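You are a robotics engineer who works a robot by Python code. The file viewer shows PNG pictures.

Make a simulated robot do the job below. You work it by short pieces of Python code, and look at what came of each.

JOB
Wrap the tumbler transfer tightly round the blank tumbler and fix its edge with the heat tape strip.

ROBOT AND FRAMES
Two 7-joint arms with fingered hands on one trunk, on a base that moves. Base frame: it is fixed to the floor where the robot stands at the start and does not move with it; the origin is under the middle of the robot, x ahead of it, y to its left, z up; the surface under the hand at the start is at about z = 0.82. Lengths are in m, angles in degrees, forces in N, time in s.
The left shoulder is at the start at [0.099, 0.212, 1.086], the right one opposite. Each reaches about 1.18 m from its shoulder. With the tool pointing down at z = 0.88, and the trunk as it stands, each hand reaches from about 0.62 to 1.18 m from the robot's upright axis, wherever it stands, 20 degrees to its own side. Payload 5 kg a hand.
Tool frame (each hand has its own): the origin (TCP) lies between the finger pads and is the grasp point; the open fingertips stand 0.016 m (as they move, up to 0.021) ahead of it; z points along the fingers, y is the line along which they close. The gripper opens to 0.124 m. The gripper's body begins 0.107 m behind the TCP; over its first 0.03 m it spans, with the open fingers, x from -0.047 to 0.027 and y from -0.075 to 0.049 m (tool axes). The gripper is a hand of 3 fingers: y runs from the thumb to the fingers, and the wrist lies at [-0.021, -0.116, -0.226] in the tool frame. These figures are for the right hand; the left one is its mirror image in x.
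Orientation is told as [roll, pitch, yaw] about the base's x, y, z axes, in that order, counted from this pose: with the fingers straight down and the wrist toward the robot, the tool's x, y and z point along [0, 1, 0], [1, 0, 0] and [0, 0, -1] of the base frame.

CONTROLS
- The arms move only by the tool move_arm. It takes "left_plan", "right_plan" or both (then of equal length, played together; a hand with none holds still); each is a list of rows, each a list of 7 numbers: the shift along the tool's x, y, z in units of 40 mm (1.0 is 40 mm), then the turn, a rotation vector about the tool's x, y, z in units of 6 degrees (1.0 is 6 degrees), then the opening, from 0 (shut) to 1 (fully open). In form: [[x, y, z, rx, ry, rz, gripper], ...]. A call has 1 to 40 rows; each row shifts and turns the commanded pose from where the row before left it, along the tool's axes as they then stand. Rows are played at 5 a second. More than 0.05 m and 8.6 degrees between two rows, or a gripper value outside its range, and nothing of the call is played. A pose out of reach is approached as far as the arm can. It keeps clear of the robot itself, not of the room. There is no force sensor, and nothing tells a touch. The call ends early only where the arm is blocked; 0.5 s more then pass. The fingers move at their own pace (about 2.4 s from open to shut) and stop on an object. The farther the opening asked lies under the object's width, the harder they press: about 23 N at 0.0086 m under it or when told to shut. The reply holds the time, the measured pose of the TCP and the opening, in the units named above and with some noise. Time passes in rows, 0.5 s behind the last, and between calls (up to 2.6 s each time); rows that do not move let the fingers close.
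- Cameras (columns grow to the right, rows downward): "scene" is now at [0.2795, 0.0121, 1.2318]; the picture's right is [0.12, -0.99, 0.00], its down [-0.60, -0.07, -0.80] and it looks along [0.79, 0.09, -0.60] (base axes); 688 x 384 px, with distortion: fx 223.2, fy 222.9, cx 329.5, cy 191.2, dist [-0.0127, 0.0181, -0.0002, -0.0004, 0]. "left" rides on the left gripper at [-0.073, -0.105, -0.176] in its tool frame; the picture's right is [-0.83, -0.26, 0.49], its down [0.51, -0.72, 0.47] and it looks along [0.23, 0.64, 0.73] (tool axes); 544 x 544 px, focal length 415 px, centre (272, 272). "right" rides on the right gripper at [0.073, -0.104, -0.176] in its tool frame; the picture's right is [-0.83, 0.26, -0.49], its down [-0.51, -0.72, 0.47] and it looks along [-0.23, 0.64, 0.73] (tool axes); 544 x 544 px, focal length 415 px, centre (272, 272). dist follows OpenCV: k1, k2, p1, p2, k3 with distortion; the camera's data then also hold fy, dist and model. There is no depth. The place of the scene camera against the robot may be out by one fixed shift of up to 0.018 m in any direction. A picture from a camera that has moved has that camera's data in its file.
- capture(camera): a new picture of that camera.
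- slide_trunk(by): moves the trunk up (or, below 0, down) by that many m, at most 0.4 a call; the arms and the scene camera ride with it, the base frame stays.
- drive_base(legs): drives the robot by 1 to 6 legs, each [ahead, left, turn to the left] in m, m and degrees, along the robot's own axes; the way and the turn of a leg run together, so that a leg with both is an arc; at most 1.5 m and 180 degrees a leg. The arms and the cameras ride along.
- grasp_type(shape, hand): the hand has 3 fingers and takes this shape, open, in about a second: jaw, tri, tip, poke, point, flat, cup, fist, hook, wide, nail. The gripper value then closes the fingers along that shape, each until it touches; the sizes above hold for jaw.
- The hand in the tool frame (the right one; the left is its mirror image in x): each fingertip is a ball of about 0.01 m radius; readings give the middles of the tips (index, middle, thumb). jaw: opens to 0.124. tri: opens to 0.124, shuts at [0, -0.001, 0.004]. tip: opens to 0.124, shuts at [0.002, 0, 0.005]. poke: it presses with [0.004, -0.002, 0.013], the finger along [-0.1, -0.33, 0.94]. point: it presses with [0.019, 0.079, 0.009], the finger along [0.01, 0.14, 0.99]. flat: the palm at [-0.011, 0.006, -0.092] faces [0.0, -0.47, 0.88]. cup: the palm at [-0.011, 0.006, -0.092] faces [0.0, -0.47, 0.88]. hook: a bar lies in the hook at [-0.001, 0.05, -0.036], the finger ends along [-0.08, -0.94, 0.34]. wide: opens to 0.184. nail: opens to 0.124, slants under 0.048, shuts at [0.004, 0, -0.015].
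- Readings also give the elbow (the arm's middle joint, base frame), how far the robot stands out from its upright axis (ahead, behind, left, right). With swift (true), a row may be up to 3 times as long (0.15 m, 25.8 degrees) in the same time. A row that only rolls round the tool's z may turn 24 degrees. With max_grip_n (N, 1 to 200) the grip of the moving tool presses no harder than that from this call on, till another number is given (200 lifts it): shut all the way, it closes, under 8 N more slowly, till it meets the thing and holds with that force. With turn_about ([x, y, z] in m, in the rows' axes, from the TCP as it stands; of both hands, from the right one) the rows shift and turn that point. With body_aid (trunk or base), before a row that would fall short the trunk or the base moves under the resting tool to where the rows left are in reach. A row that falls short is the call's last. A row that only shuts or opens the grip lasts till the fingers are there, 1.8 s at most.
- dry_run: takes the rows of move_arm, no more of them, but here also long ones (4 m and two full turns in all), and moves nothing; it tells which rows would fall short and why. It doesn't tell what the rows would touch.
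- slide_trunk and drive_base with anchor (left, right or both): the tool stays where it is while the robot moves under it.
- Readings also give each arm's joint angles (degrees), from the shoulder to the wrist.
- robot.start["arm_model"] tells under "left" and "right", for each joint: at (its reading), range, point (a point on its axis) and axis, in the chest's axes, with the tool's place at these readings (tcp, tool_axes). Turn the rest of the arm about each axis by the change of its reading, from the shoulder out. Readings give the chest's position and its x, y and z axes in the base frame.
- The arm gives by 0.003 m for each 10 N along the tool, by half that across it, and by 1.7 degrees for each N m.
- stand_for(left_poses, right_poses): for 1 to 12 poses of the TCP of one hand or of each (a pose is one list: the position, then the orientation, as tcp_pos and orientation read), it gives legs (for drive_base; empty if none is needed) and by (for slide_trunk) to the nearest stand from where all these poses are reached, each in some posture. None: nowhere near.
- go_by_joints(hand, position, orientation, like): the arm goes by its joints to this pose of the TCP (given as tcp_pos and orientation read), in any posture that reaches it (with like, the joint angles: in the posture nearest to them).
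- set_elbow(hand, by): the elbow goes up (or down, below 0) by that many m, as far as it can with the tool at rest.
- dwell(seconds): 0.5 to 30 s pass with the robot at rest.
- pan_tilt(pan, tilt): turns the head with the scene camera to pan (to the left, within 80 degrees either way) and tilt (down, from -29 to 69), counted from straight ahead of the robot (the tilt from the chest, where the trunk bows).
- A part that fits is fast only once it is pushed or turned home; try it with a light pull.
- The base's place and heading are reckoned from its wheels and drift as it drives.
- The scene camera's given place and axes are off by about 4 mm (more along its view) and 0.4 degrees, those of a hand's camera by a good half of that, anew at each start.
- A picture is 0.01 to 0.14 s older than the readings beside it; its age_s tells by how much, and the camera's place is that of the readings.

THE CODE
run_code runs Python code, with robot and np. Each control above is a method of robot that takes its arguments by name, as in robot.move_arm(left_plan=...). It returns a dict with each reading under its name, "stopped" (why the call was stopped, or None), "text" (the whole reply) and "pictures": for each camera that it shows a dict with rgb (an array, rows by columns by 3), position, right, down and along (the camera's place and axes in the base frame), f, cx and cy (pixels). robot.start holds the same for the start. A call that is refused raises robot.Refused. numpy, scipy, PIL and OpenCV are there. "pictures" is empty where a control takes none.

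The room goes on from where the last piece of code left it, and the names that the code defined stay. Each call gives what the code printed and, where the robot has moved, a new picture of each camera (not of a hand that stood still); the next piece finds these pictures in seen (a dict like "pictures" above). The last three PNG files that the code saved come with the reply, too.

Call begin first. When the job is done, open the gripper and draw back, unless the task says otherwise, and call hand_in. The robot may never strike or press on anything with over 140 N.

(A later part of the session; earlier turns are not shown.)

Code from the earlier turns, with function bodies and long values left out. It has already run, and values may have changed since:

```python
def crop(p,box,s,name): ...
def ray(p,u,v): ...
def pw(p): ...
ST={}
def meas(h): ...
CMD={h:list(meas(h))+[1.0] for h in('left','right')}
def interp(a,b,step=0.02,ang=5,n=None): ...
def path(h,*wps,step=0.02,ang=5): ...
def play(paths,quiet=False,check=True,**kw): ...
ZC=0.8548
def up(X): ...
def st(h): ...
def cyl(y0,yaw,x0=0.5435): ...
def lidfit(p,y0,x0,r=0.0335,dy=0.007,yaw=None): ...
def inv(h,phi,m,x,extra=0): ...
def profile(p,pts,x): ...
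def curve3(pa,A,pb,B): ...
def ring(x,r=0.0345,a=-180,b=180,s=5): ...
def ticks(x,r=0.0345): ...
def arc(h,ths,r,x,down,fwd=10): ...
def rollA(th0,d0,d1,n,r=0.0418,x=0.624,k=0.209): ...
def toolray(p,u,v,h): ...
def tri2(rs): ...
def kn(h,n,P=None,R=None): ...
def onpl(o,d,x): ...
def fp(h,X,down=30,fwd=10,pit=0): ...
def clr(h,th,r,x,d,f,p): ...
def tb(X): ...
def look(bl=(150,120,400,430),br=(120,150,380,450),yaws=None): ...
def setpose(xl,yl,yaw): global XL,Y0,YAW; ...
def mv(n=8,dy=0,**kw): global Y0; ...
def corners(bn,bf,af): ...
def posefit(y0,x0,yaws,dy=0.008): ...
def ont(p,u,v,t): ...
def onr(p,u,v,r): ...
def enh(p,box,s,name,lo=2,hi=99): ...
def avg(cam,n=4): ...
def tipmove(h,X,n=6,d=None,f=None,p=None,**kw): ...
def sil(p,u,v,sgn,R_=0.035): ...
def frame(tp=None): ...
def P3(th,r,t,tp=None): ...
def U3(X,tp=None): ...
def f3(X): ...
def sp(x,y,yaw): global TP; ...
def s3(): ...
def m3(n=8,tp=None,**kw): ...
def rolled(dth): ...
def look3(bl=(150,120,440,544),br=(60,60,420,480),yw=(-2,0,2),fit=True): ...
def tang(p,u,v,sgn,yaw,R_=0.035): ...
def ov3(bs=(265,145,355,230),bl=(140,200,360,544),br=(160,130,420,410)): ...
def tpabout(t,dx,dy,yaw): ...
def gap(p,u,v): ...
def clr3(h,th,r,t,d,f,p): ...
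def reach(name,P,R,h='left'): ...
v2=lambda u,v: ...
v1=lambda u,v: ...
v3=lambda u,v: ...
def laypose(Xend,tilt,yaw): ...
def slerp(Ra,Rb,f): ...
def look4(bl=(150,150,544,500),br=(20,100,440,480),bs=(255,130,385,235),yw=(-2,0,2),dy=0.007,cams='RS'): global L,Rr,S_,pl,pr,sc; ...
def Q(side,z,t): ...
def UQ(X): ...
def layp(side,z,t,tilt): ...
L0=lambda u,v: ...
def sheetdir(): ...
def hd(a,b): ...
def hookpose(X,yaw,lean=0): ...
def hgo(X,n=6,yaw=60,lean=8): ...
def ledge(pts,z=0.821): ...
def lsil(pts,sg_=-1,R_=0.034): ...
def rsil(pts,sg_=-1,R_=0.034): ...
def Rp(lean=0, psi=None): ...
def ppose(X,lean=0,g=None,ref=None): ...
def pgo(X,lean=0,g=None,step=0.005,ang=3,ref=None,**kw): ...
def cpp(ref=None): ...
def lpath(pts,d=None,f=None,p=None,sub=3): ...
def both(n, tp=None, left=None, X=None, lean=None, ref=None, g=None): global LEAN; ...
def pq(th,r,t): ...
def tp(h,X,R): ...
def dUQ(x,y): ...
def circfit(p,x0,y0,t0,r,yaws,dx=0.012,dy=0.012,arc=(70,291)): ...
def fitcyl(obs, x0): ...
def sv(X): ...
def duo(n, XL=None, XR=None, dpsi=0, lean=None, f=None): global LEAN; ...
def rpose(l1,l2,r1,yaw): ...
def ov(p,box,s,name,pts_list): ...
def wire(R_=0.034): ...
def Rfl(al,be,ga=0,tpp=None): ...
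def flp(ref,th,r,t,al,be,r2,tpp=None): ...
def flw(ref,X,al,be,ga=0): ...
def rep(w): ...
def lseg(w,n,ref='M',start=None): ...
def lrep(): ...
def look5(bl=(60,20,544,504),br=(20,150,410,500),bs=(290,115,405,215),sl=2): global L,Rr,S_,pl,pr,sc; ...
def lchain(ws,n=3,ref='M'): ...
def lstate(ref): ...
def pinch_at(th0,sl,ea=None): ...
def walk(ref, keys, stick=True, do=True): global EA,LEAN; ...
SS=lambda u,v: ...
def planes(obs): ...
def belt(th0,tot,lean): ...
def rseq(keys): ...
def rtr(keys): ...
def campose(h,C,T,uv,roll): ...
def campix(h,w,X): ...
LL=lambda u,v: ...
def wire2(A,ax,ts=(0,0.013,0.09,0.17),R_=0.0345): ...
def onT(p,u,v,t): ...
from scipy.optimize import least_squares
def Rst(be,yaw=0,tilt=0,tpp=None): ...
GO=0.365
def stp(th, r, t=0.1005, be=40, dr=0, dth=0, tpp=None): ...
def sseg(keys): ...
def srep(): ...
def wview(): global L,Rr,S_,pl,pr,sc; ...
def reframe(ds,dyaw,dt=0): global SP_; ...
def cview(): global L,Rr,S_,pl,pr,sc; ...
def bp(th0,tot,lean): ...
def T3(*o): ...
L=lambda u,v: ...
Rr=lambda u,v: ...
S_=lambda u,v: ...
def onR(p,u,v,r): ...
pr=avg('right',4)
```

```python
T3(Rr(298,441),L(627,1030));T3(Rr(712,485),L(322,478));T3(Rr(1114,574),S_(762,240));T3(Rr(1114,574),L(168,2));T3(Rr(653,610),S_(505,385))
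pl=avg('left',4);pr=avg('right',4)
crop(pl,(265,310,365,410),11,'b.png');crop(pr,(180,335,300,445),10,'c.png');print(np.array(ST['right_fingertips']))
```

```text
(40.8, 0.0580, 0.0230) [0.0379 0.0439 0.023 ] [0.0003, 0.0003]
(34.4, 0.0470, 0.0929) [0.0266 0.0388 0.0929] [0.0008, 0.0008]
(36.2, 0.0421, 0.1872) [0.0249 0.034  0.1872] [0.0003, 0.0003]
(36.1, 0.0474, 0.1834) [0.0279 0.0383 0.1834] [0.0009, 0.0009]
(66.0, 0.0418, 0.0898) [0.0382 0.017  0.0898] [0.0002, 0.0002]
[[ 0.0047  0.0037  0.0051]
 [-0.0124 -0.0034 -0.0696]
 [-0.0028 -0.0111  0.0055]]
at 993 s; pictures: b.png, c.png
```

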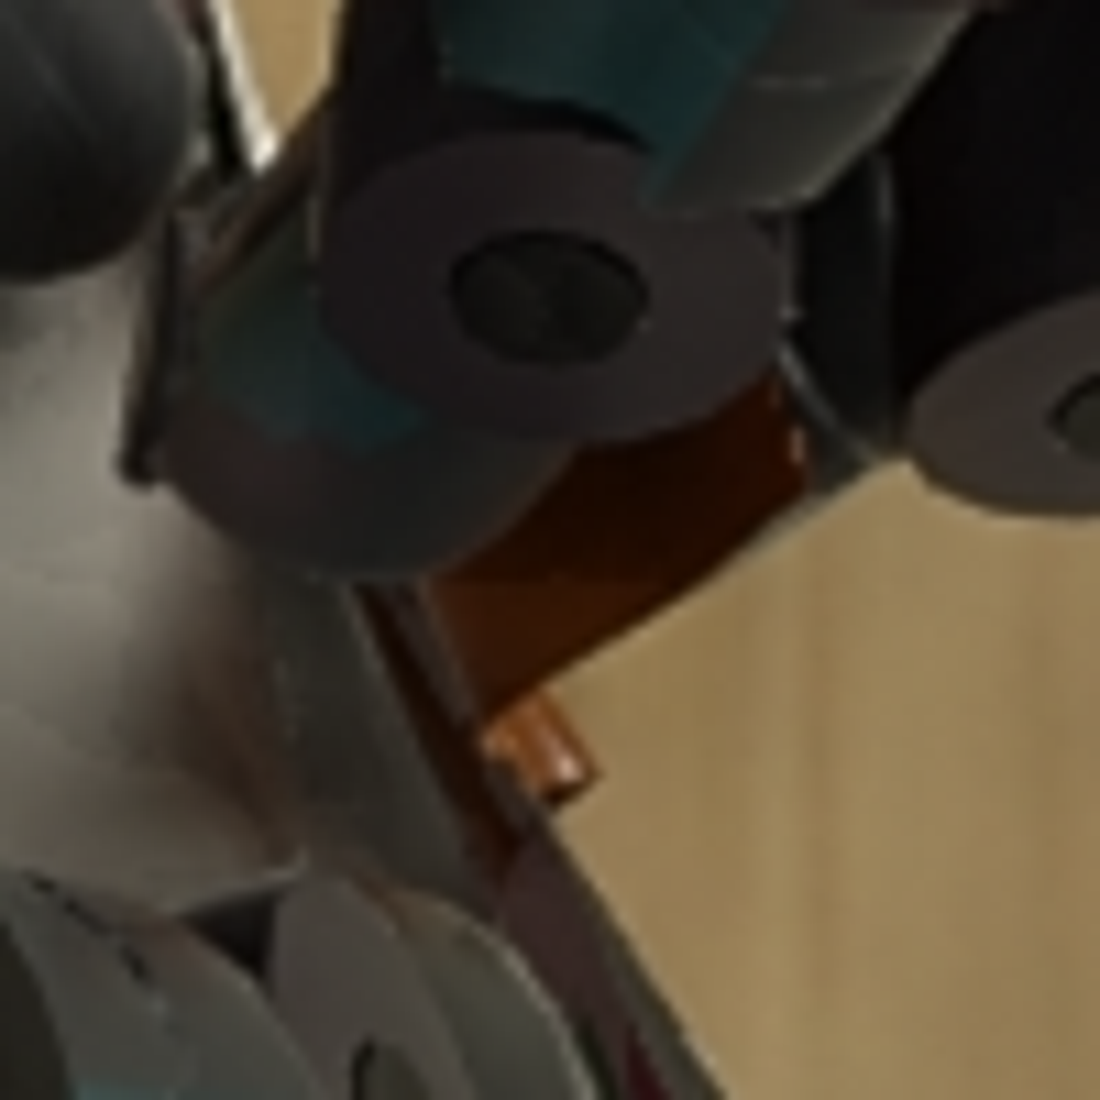

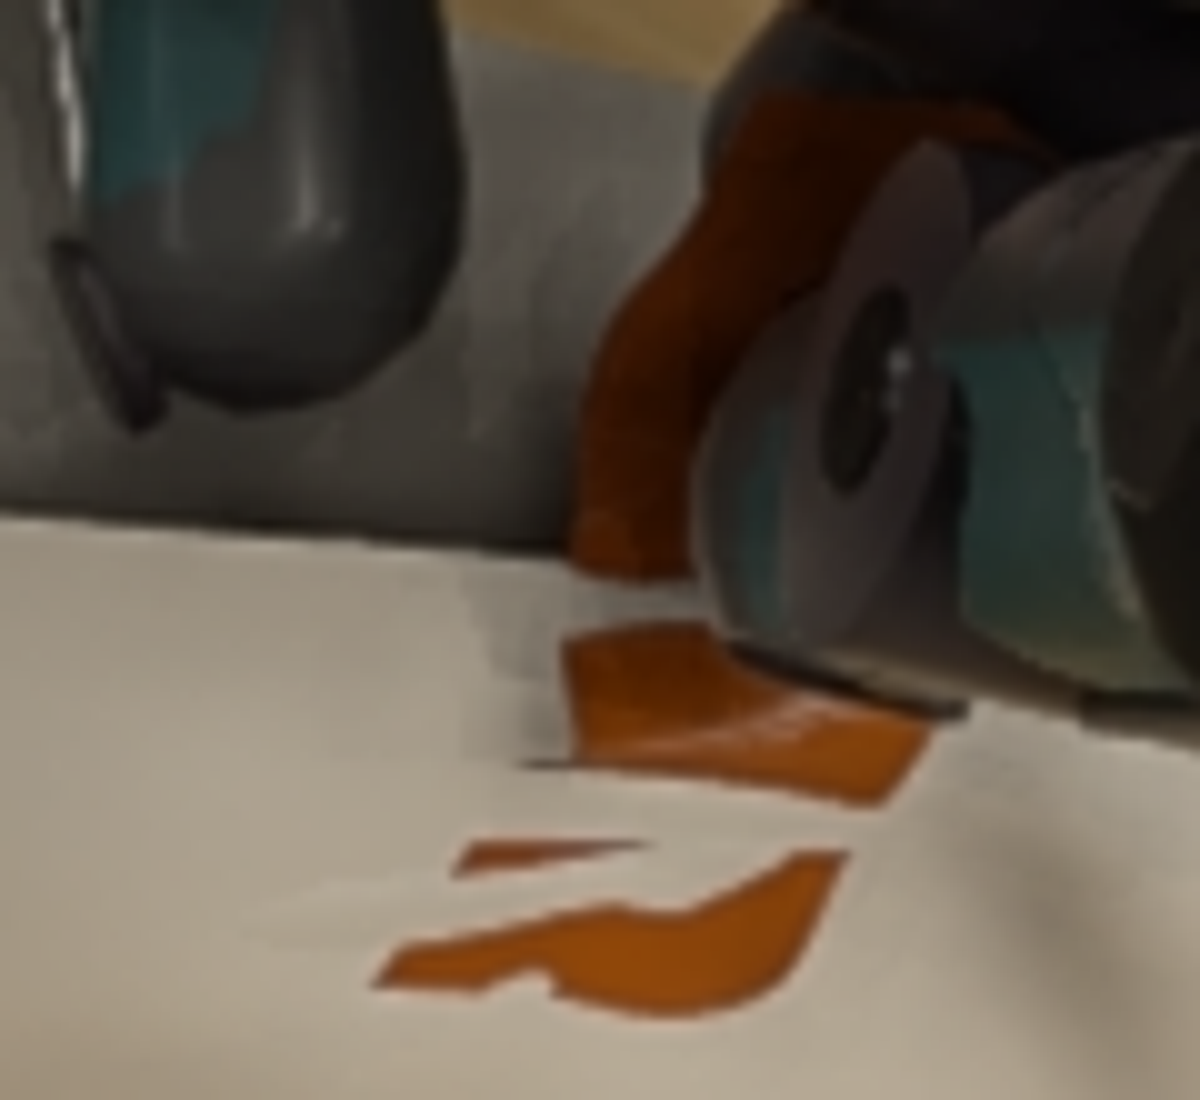

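```python
for a_,t_ in ((60,0.1142),(50,0.1139),(40,0.1136),(30,0.1133)):
    x,C,st_=belt(a_,t_,-20);print(a_,x.round(4),round(np.degrees(np.arctan2(*C)),1),np.hypot(*C).round(4),round(st_,4))
play({'right':rseq([(2,*bp(60,0.1142,-20),0.100,-20),(2,*bp(50,0.1139,-20),0.100,-20),(2,*bp(40,0.1136,-20),0.100,-20)])},quiet=True);srep();cview()
```

```text
60 [0.0121 0.0543] 21.5 0.0552 0.0344
50 [0.0079 0.0511] 18.5 0.0507 0.0265
40 [0.0053 0.0481] 16.6 0.0471 0.0187
30 [0.004  0.0458] 15.9 0.0445 0.0108
thumb cmd (14.3, 0.0430, 0.0692) meas (10.5, 0.0426, 0.0712) flex [-0.5  3.8  0. ]
index cmd (15.5, 0.0423, 0.1345) meas (12.1, 0.0406, 0.1285) flex [-0.2 -4.2  0.4]
right ['(-1.6, 0.0515, 0.1014)', '(17.4, 0.0475, 0.1036)'] pinch [0.0053 0.0481 0.1   ]
at 996 s; pictures: scene, right, a.png, b.png, c.png
```

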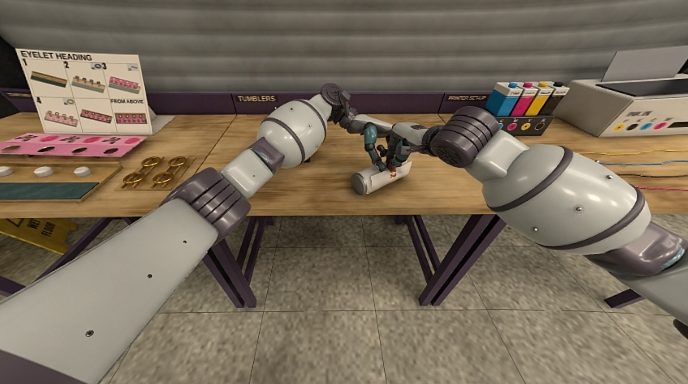

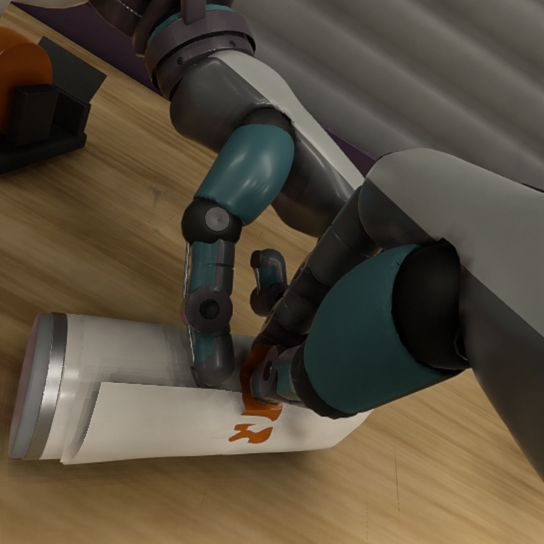

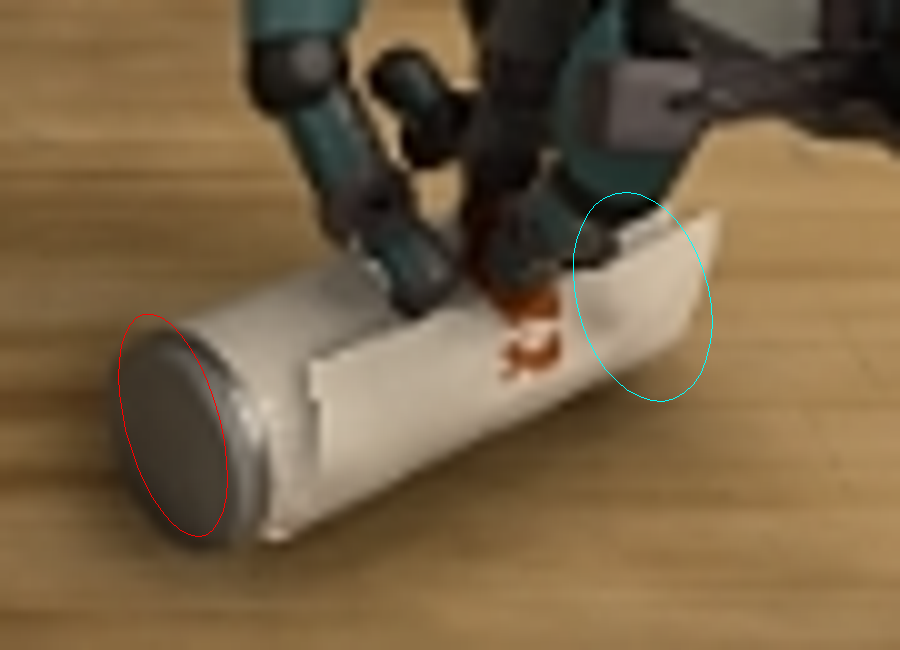

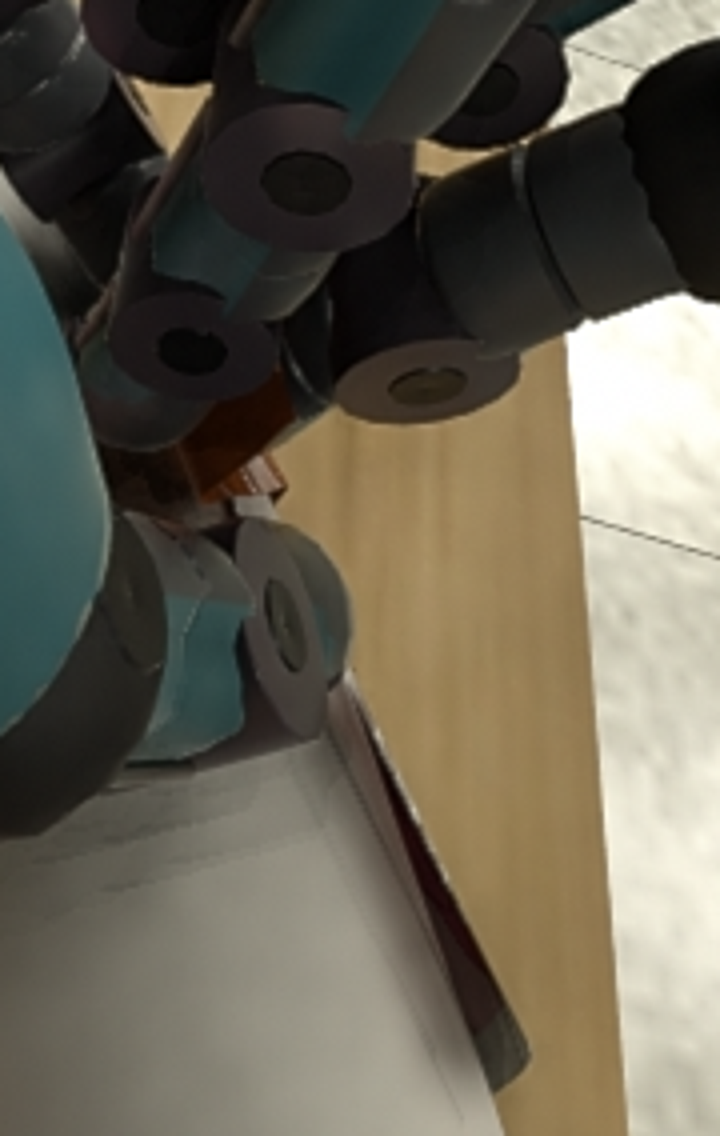

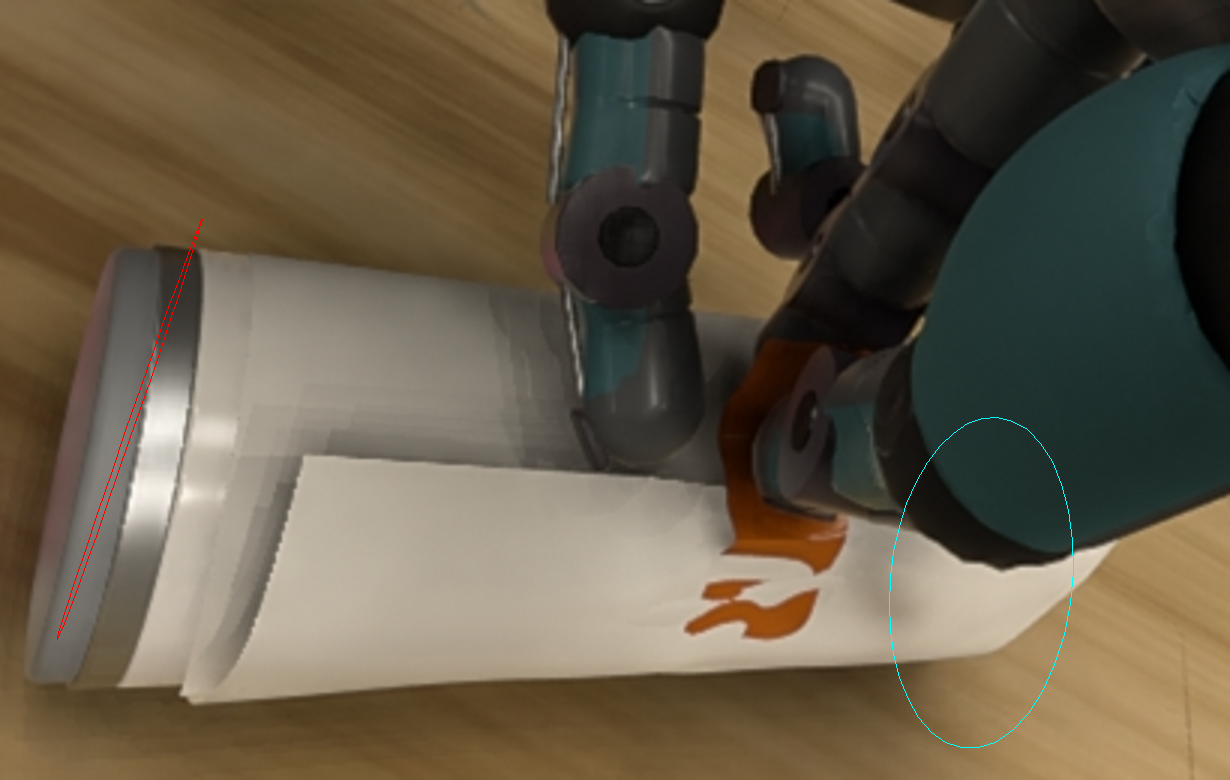

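```python
obs=[(Rr(215,251),-1,0.034),(Rr(400,273),-1,0.0348),(Rr(540,293),-1,0.0348),(Rr(730,316),-1,0.0348),(Rr(125,686),1,0.034),(Rr(170,687),1,0.034),(Rr(600,675),1,0.036),(Rr(900,661),1,0.036),(S_(200,322),-1,0.0345),(S_(330,270),-1,0.0348),(S_(400,483),1,0.036),(S_(640,372),1,0.036)]
print(planes(obs))
c_,a_,s_=frame()
def planes2(obs,dz=-0.002):
    c_,a_,s_=frame()
    def f(x):
        A=c_+s_*x[0]+[0,0,dz];B=c_+a_*0.17+s_*x[1]+[0,0,dz];ax=(B-A)/np.linalg.norm(B-A);e=[]
        for (p,u,v),sg_,R_ in obs:
            o,d=ray(p,u,v);n=np.cross(d,ax);n/=np.linalg.norm(n)
            if (n@s_)*sg_<0:n=-n
            e.append(n@(o-A)-R_)
        return np.array(e)*1000
    r=least_squares(f,np.zeros(2),x_scale=0.001);return (r.x*1000).round(1),r.fun.round(1)
print(planes2(obs,0));print(planes2(obs,-0.002))
pl=avg('left',3);crop(pl,(150,250,400,544),4,'b.png')
```

```text
(array([  6.4,  -3.3, -27.2, -10.6]), array([ 1.5,  1.2,  1. ,  1.4, -0.1,  0.4, -0.2,  0. , -2. , -2. ,  0.8,  0.3]))
(array([  9.2, -19.9]), array([ 1.2,  0.5,  0. ,  0. , -1.1, -0.7, -1.6, -1.7, -2.7, -3.2,  1. ,  1.1]))
(array([  7.6, -21.3]), array([ 1.5,  0.8,  0.3,  0.4, -0.6, -0.2, -1.2, -1.3, -2.3, -2.8,  1. ,  1. ]))
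at 996 s; pictures: b.png
```

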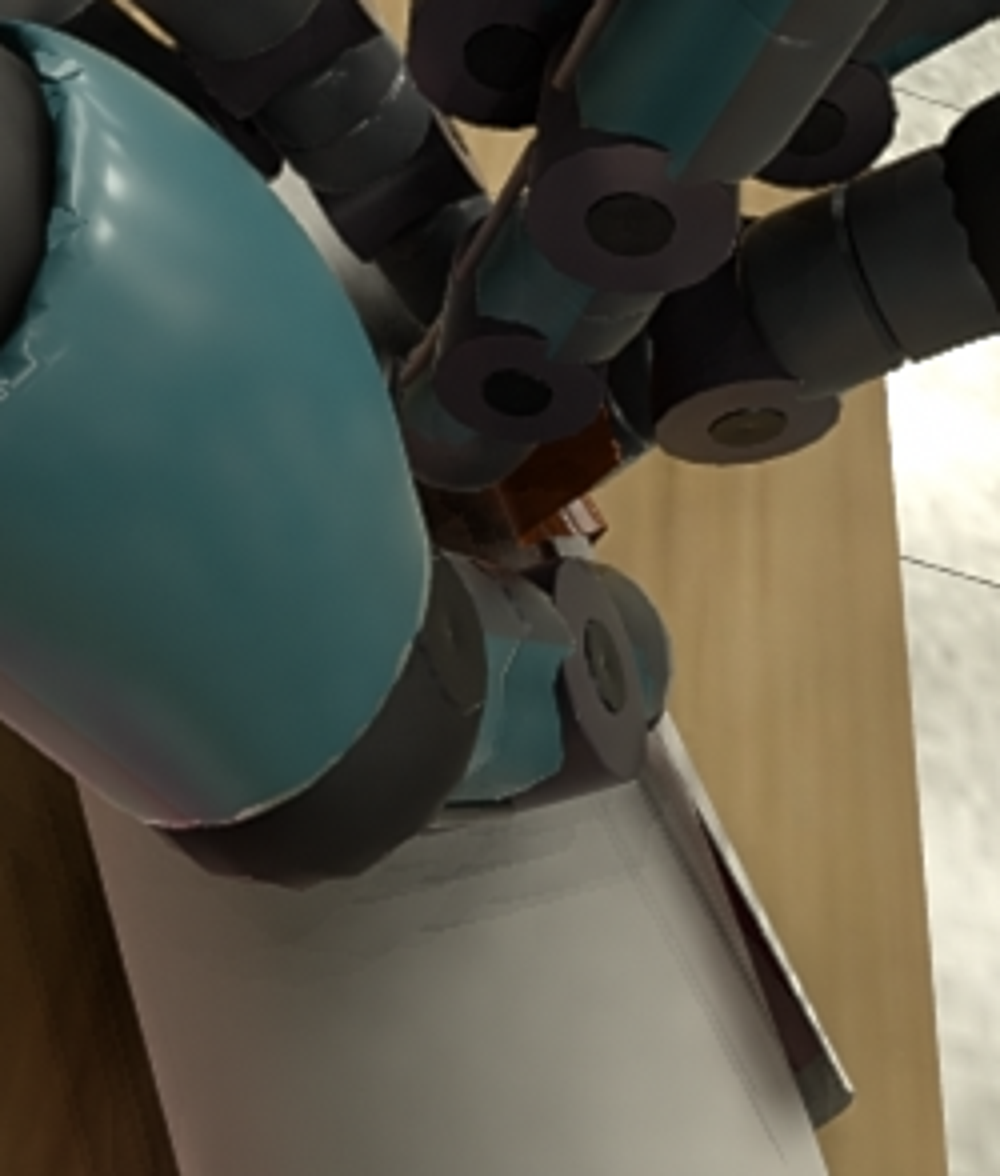

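```python
reframe(0.0068,9.0,0.0005);srep()
print(T3(Rr(303,456),L(852,1098)) if False else '')
bl=(150,250);L=lambda u,v:(pl,150+u/4,250+v/4)
T3(Rr(303,456),L(852,1098));T3(Rr(727,487),L(535,543));T3(Rr(686,630),S_(500,378))
wview()
```

```text
[  0.6544  -0.0011 -59.2   ] {'th': 26.5598, 'r': 0.0456, 't': 0.0984, 'be': 40.0, 'dr': 0.0041, 'dth': 10.1565}
thumb cmd (19.2, 0.0441, 0.0672) meas (16.0, 0.0436, 0.0697) flex [-0.5  3.8  0. ]
index cmd (32.0, 0.0480, 0.1316) meas (28.7, 0.0452, 0.1262) flex [-0.2 -4.2  0.4]
right ['(8.5, 0.0521, 0.1010)', '(27.3, 0.0510, 0.1007)'] pinch [0.0141 0.0481 0.0985]

(34.3, 0.0439, 0.0190) [0.0248 0.0363 0.019 ] [0.0007, 0.0007]
(36.1, 0.0362, 0.0917) [0.0213 0.0292 0.0917] [0.0005, 0.0005]
(70.3, 0.0417, 0.0873) [0.0392 0.0141 0.0873] [0.0002, 0.0002]
at 996 s; pictures: a.png, b.png, c.png
```

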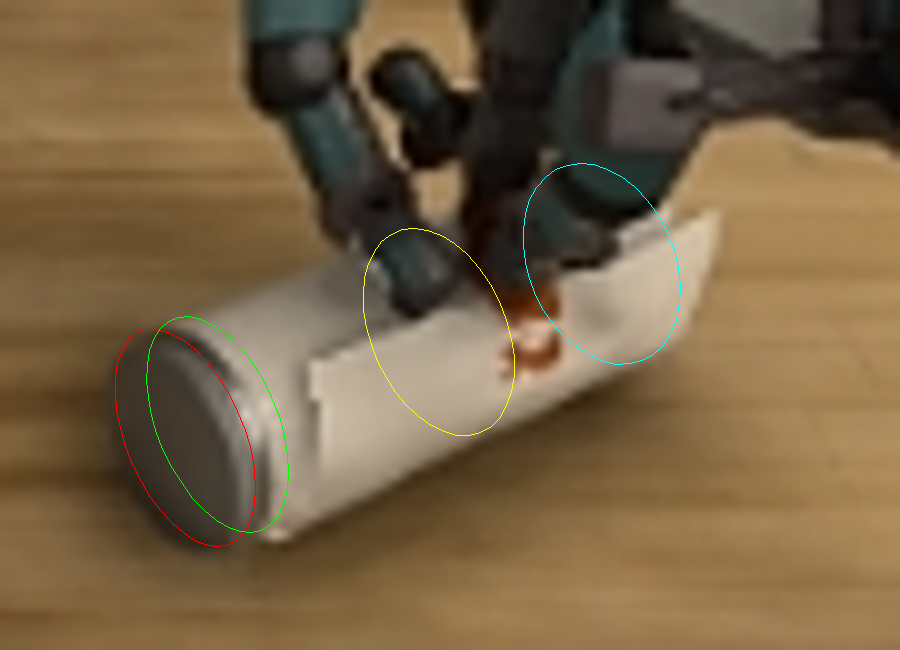

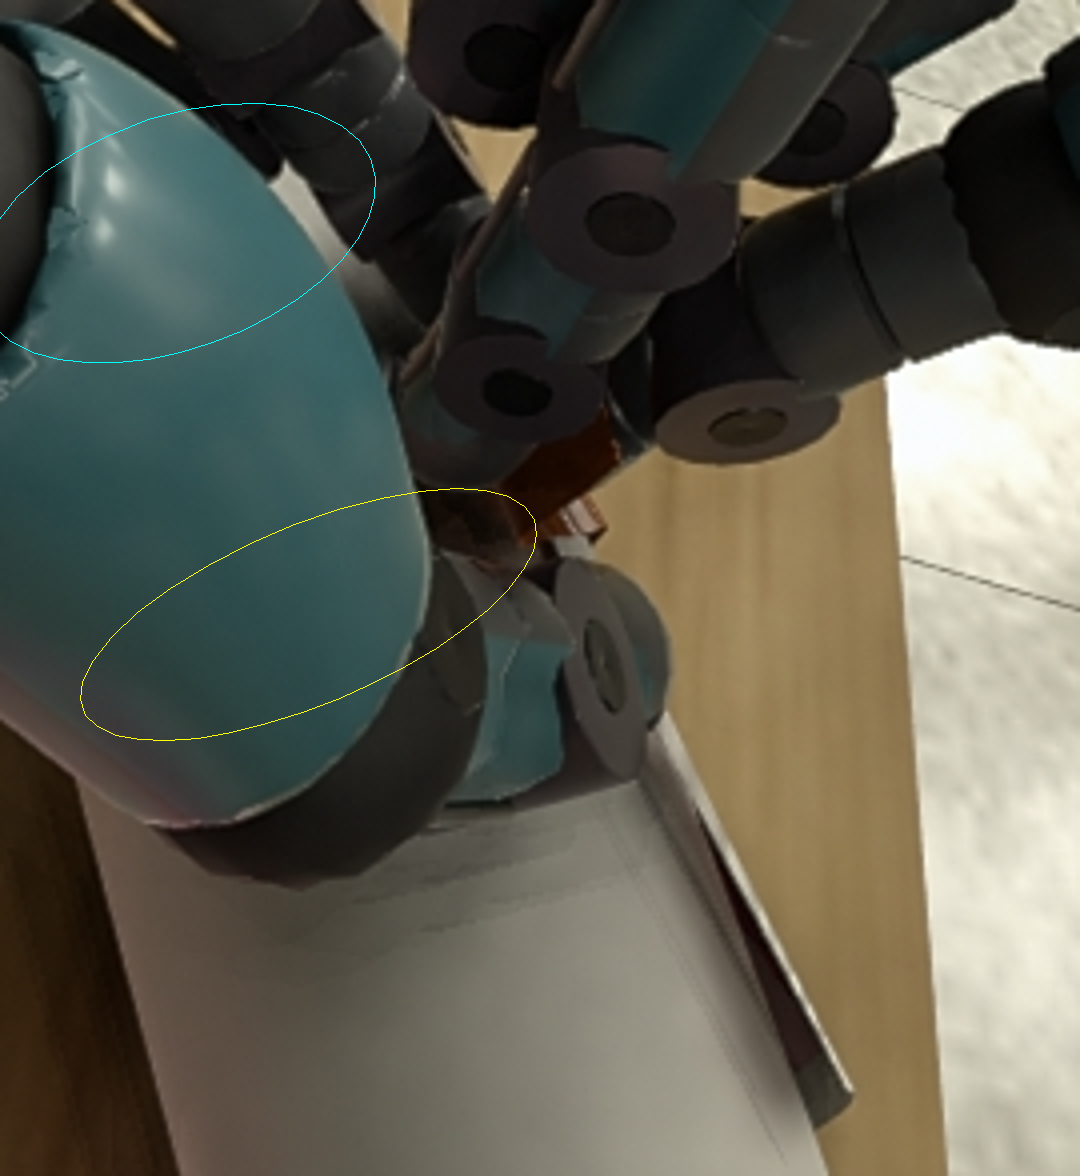

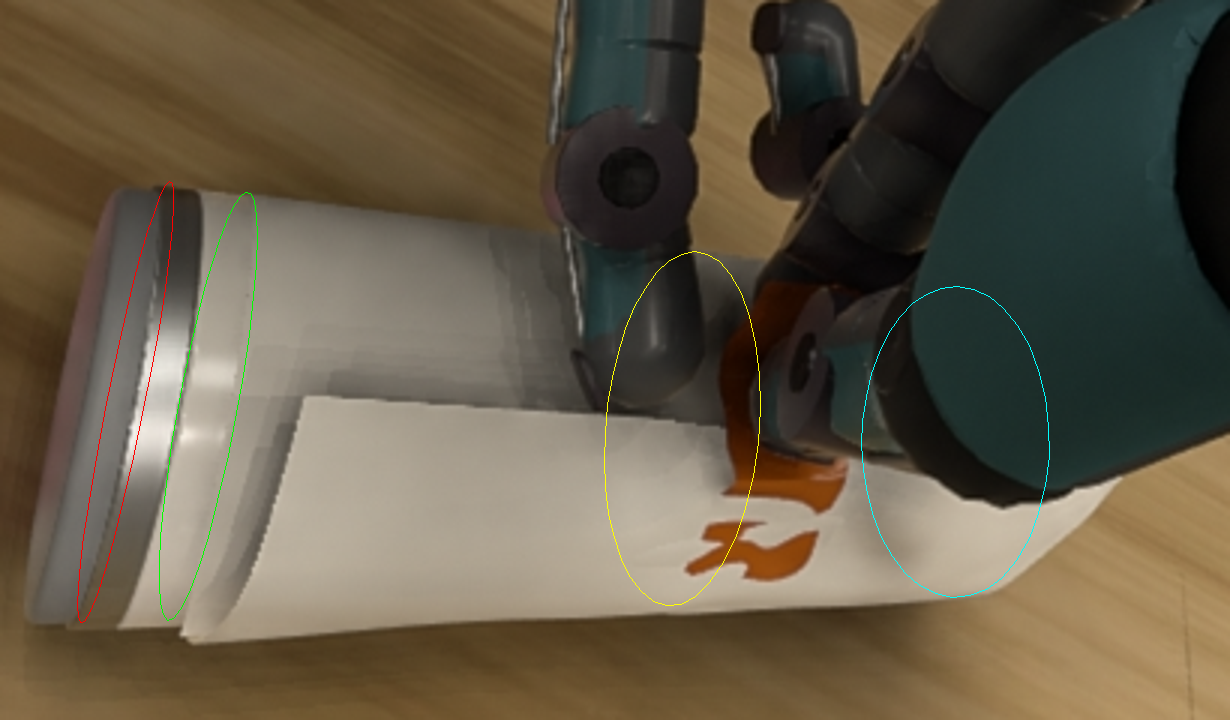

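```python
play({'right':rtr([(2,0.0098,0.0457,0.0985),(2,0.0063,0.0434,0.0985),(1,0.0058,0.0422,0.0985)])},quiet=True);srep();cview()
```

```text
thumb cmd (19.2, 0.0441, 0.0672) meas (17.2, 0.0411, 0.0696) flex [1.2 3.7 1.4]
index cmd (32.0, 0.0480, 0.1316) meas (29.0, 0.0450, 0.1262) flex [-0.2 -4.2  0.4]
right ['(-2.4, 0.0455, 0.1015)', '(19.4, 0.0417, 0.1012)'] pinch [0.0058 0.0422 0.0985]
at 997 s; pictures: scene, right, a.png, b.png, c.png
```

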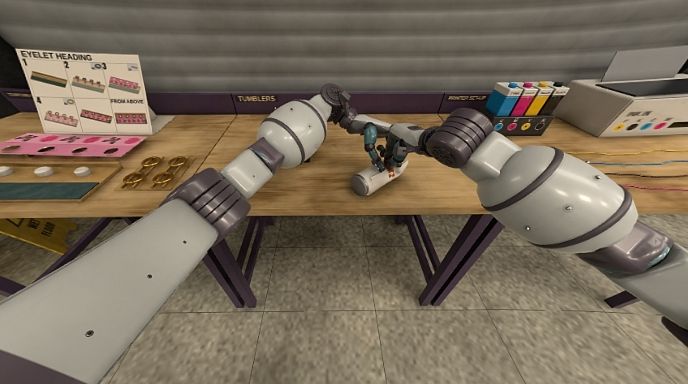

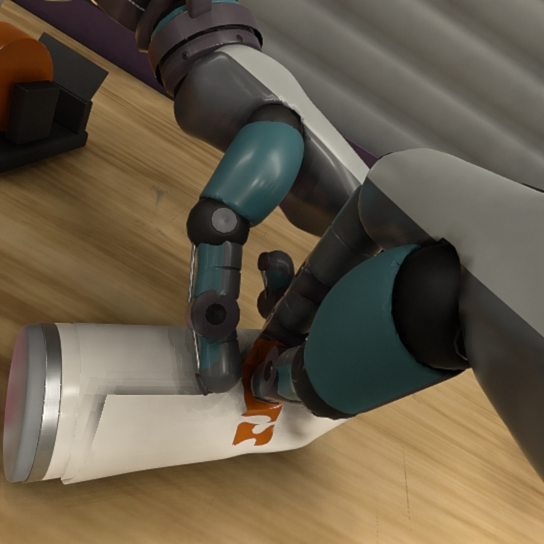

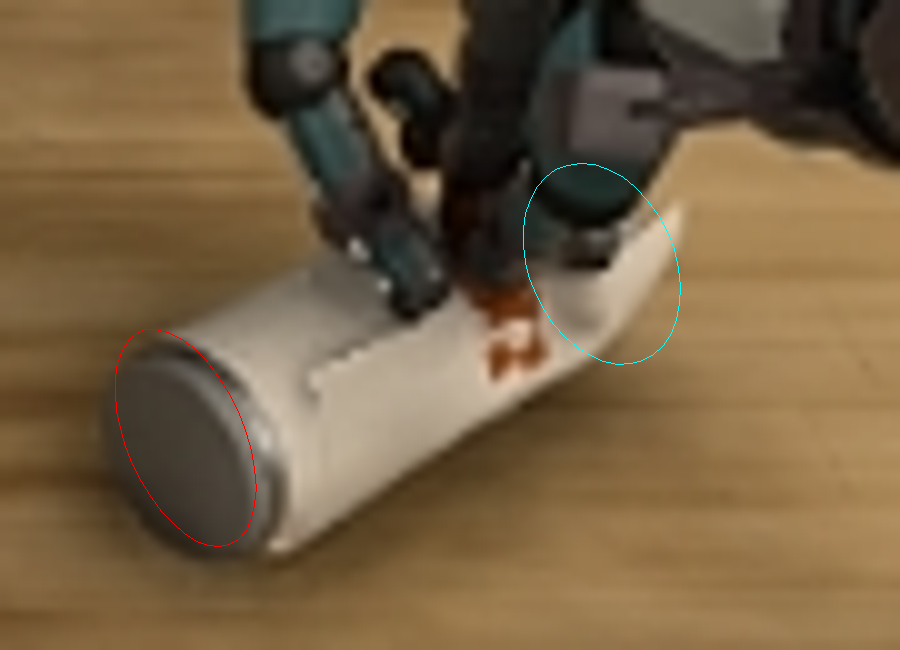

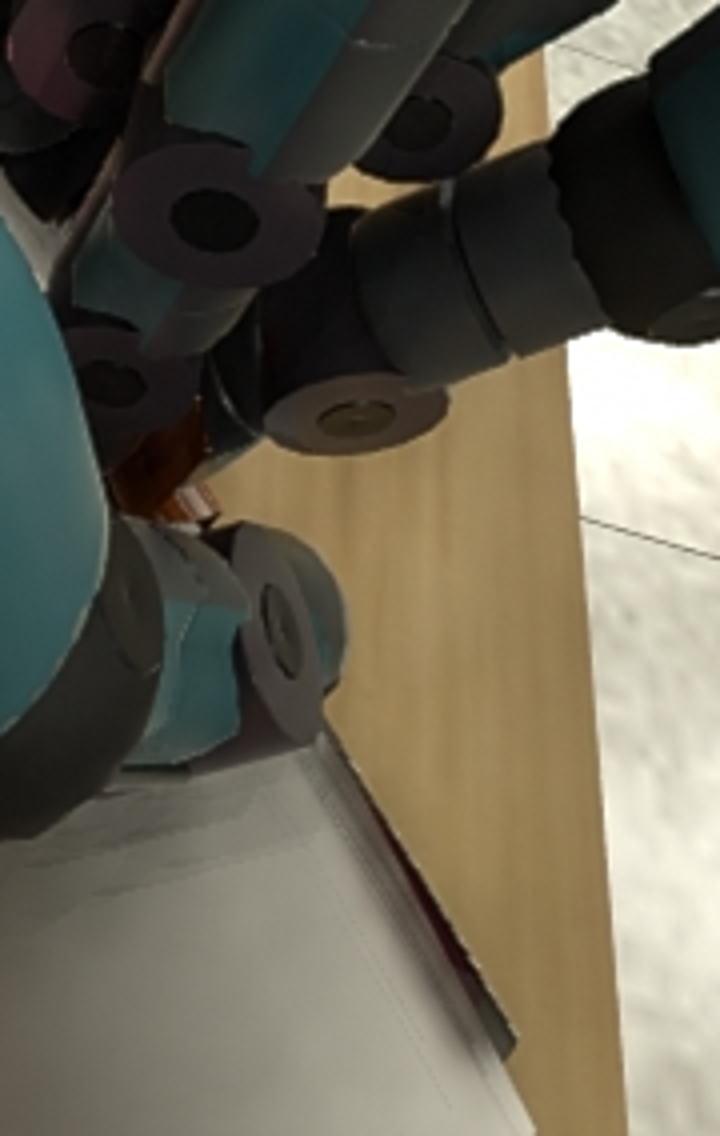

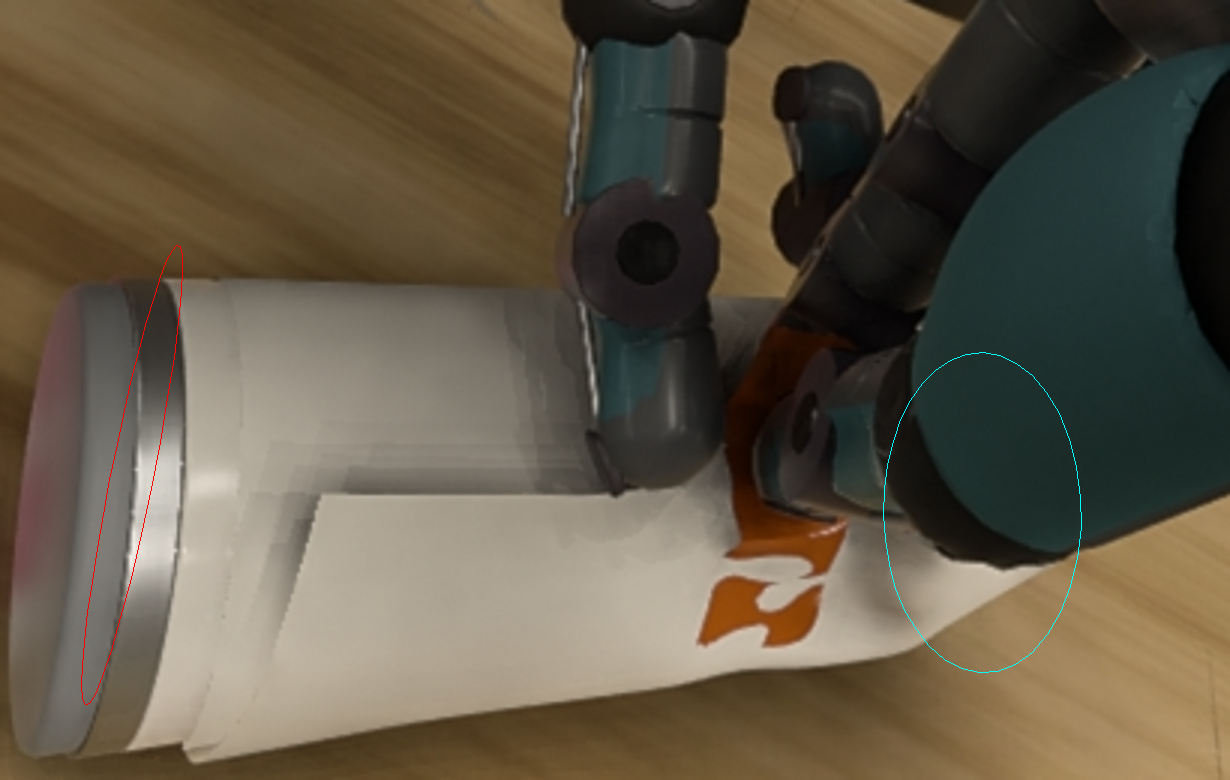

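```python
obs=[(Rr(200,279),-1,0.034),(Rr(400,285),-1,0.0348),(Rr(550,290),-1,0.0348),(Rr(750,297),-1,0.0348),(Rr(140,750),1,0.034),(Rr(175,745),1,0.034),(Rr(600,696),1,0.036),(Rr(880,657),1,0.036),(S_(200,332),-1,0.0345),(S_(320,266),-1,0.0348),(S_(400,476),1,0.036),(S_(580,366),1,0.036)]
print(planes(obs));print(planes2(obs,0));print(planes2(obs,-0.002))
pl=avg('left',3);crop(pl,(100,200,400,544),3,'b.png');L=lambda u,v:(pl,100+u/3,200+v/3)
sc=avg('scene',6);crop(sc,(340,140,430,205),12,'a.png')
```

```text
(array([ 5.9, -4.2, -4.8, 10.7]), array([ 1.7,  0.7,  0.5,  0. ,  0. ,  0. , -0. ,  0.5, -2. , -2.2, -0.7, -1.1]))
(array([  8.3, -11.3]), array([ 0.9,  0.5,  0.8,  1.2, -0.4, -0.4,  0.4,  1.8, -2.6, -1.7, -0.7, -1.7]))
(array([  6.9, -12.6]), array([ 1.2,  0.9,  1.2,  1.5, -0. ,  0.1,  0.9,  2.2, -2.2, -1.4, -0.7, -1.7]))
at 997 s; pictures: b.png, a.png
```

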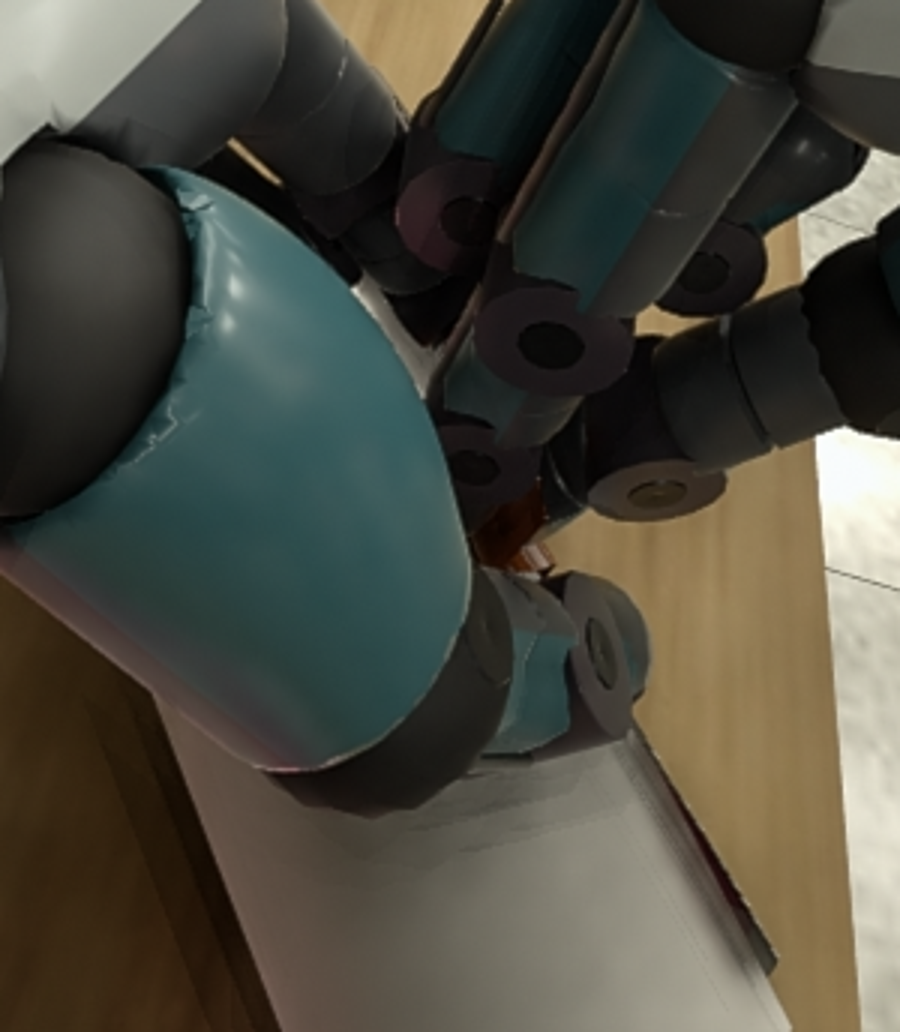

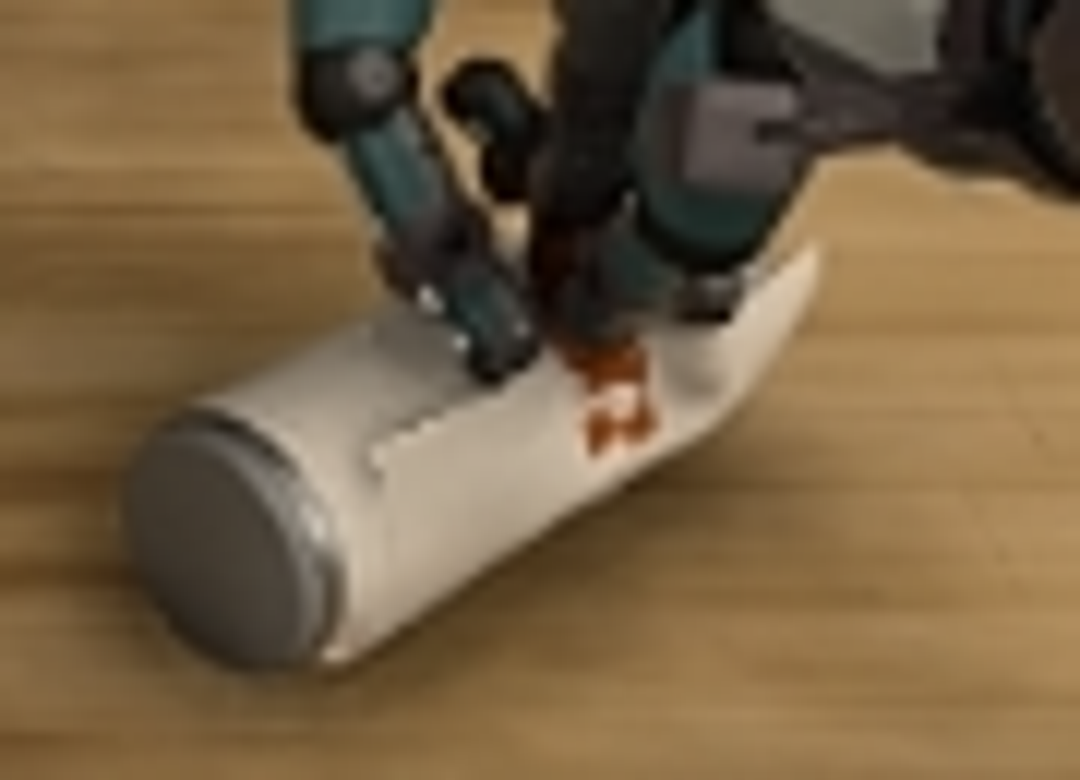

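```python
obs2=obs+[(L(155,695),-1,0.0348),(L(210,865),-1,0.0348),(L(262,1028),-1,0.0348),(L(788,1025),1,0.0355)]
print(planes(obs2));print(planes2(obs2,0));print(planes2(obs2,-0.002))
print(planes(obs2[:6]+obs2[8:11]+obs2[12:]))
```

```text
(array([  4.2,  -5.6, -16.2,  -6.7]), array([ 1.6,  1.3,  1.6,  2. ,  1.1,  1.1,  2.1,  3.7, -1.9, -1. , -0.5, -1.5,  0.3,  1.4,  2.5,  1.2]))
(array([  6. , -13.3]), array([-0.8, -1.1, -0.8, -0.4,  1.6,  1.7,  2.4,  3.7, -4.2, -3.4,  1.1,  0. ,  4.1,  5.1,  5.9, -3.3]))
(array([  5.3, -14.1]), array([ 0.1, -0.3, -0. ,  0.4,  1.5,  1.5,  2.3,  3.7, -3.4, -2.6,  0.6, -0.5,  2.9,  3.9,  4.8, -1.7]))
(array([  4.8,  -5.5, -19.1,  -6.8]), array([ 1.9,  1. ,  0.9,  0.6,  0.6,  0.8, -1.9, -1.8,  0.1, -1.3,  0.6,  2.2,  0.7]))
at 997 s; pictures: none, as the robot has not moved
```

```python
reframe(0.0055,8.0,0.0);srep()
p=sv(cpp())-[0,ZC,0]
play({'right':rtr([(3,p[0]-0.0002,p[1]-0.003,p[2])])},quiet=True);srep()
P0,R_=CMD['left'][:2]
play({'left':path('left',[P0-0.004*R_[:,2]+[0,0,0.002]],step=0.002)+interp([P0-0.004*R_[:,2]+[0,0,0.002],R_,GO],[P0-0.05*R_[:,2]+[0,0,0.008],R_,GO],0.008,3)},quiet=True);srep()
look5(bl=(200,250,500,544), br=(0,230,410,500), bs=(340,140,430,205), sl=4)
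```

```text
[  0.6497  -0.004  -51.2   ] {'th': 34.256, 'r': 0.0501, 't': 0.0954, 'be': 40.0, 'dr': 0.0102, 'dth': 16.8895}
thumb cmd (23.7, 0.0455, 0.0653) meas (22.5, 0.0425, 0.0680) flex [1.2 3.7 1.4]
index cmd (43.0, 0.0557, 0.1276) meas (40.6, 0.0518, 0.1227) flex [-0.2 -4.2  0.4]
right ['(8.5, 0.0460, 0.1015)', '(29.6, 0.0452, 0.0991)'] pinch [0.014  0.0422 0.0975]
thumb cmd (23.7, 0.0455, 0.0653) meas (23.3, 0.0439, 0.0690) flex [1.2 3.7 1.4]
index cmd (43.0, 0.0557, 0.1276) meas (40.7, 0.0534, 0.1237) flex [-0.2 -4.2  0.4]
right ['(11.1, 0.0442, 0.0990)', '(33.1, 0.0444, 0.0976)'] pinch [0.0138 0.0392 0.0975]
thumb cmd (-12.8, 0.0838, 0.0759) meas (-12.6, 0.0829, 0.0750) flex [ 0.3 -0.7  0.4]
index cmd (0.9, 0.0809, 0.1381) meas (1.3, 0.0786, 0.1385) flex [1.3 0.5 0.3]
right ['(8.2, 0.0425, 0.0989)', '(29.9, 0.0440, 0.0982)'] pinch [0.0138 0.0392 0.0975]
at 1001 s; pictures: scene, left, a.png, b.png, c.png
```

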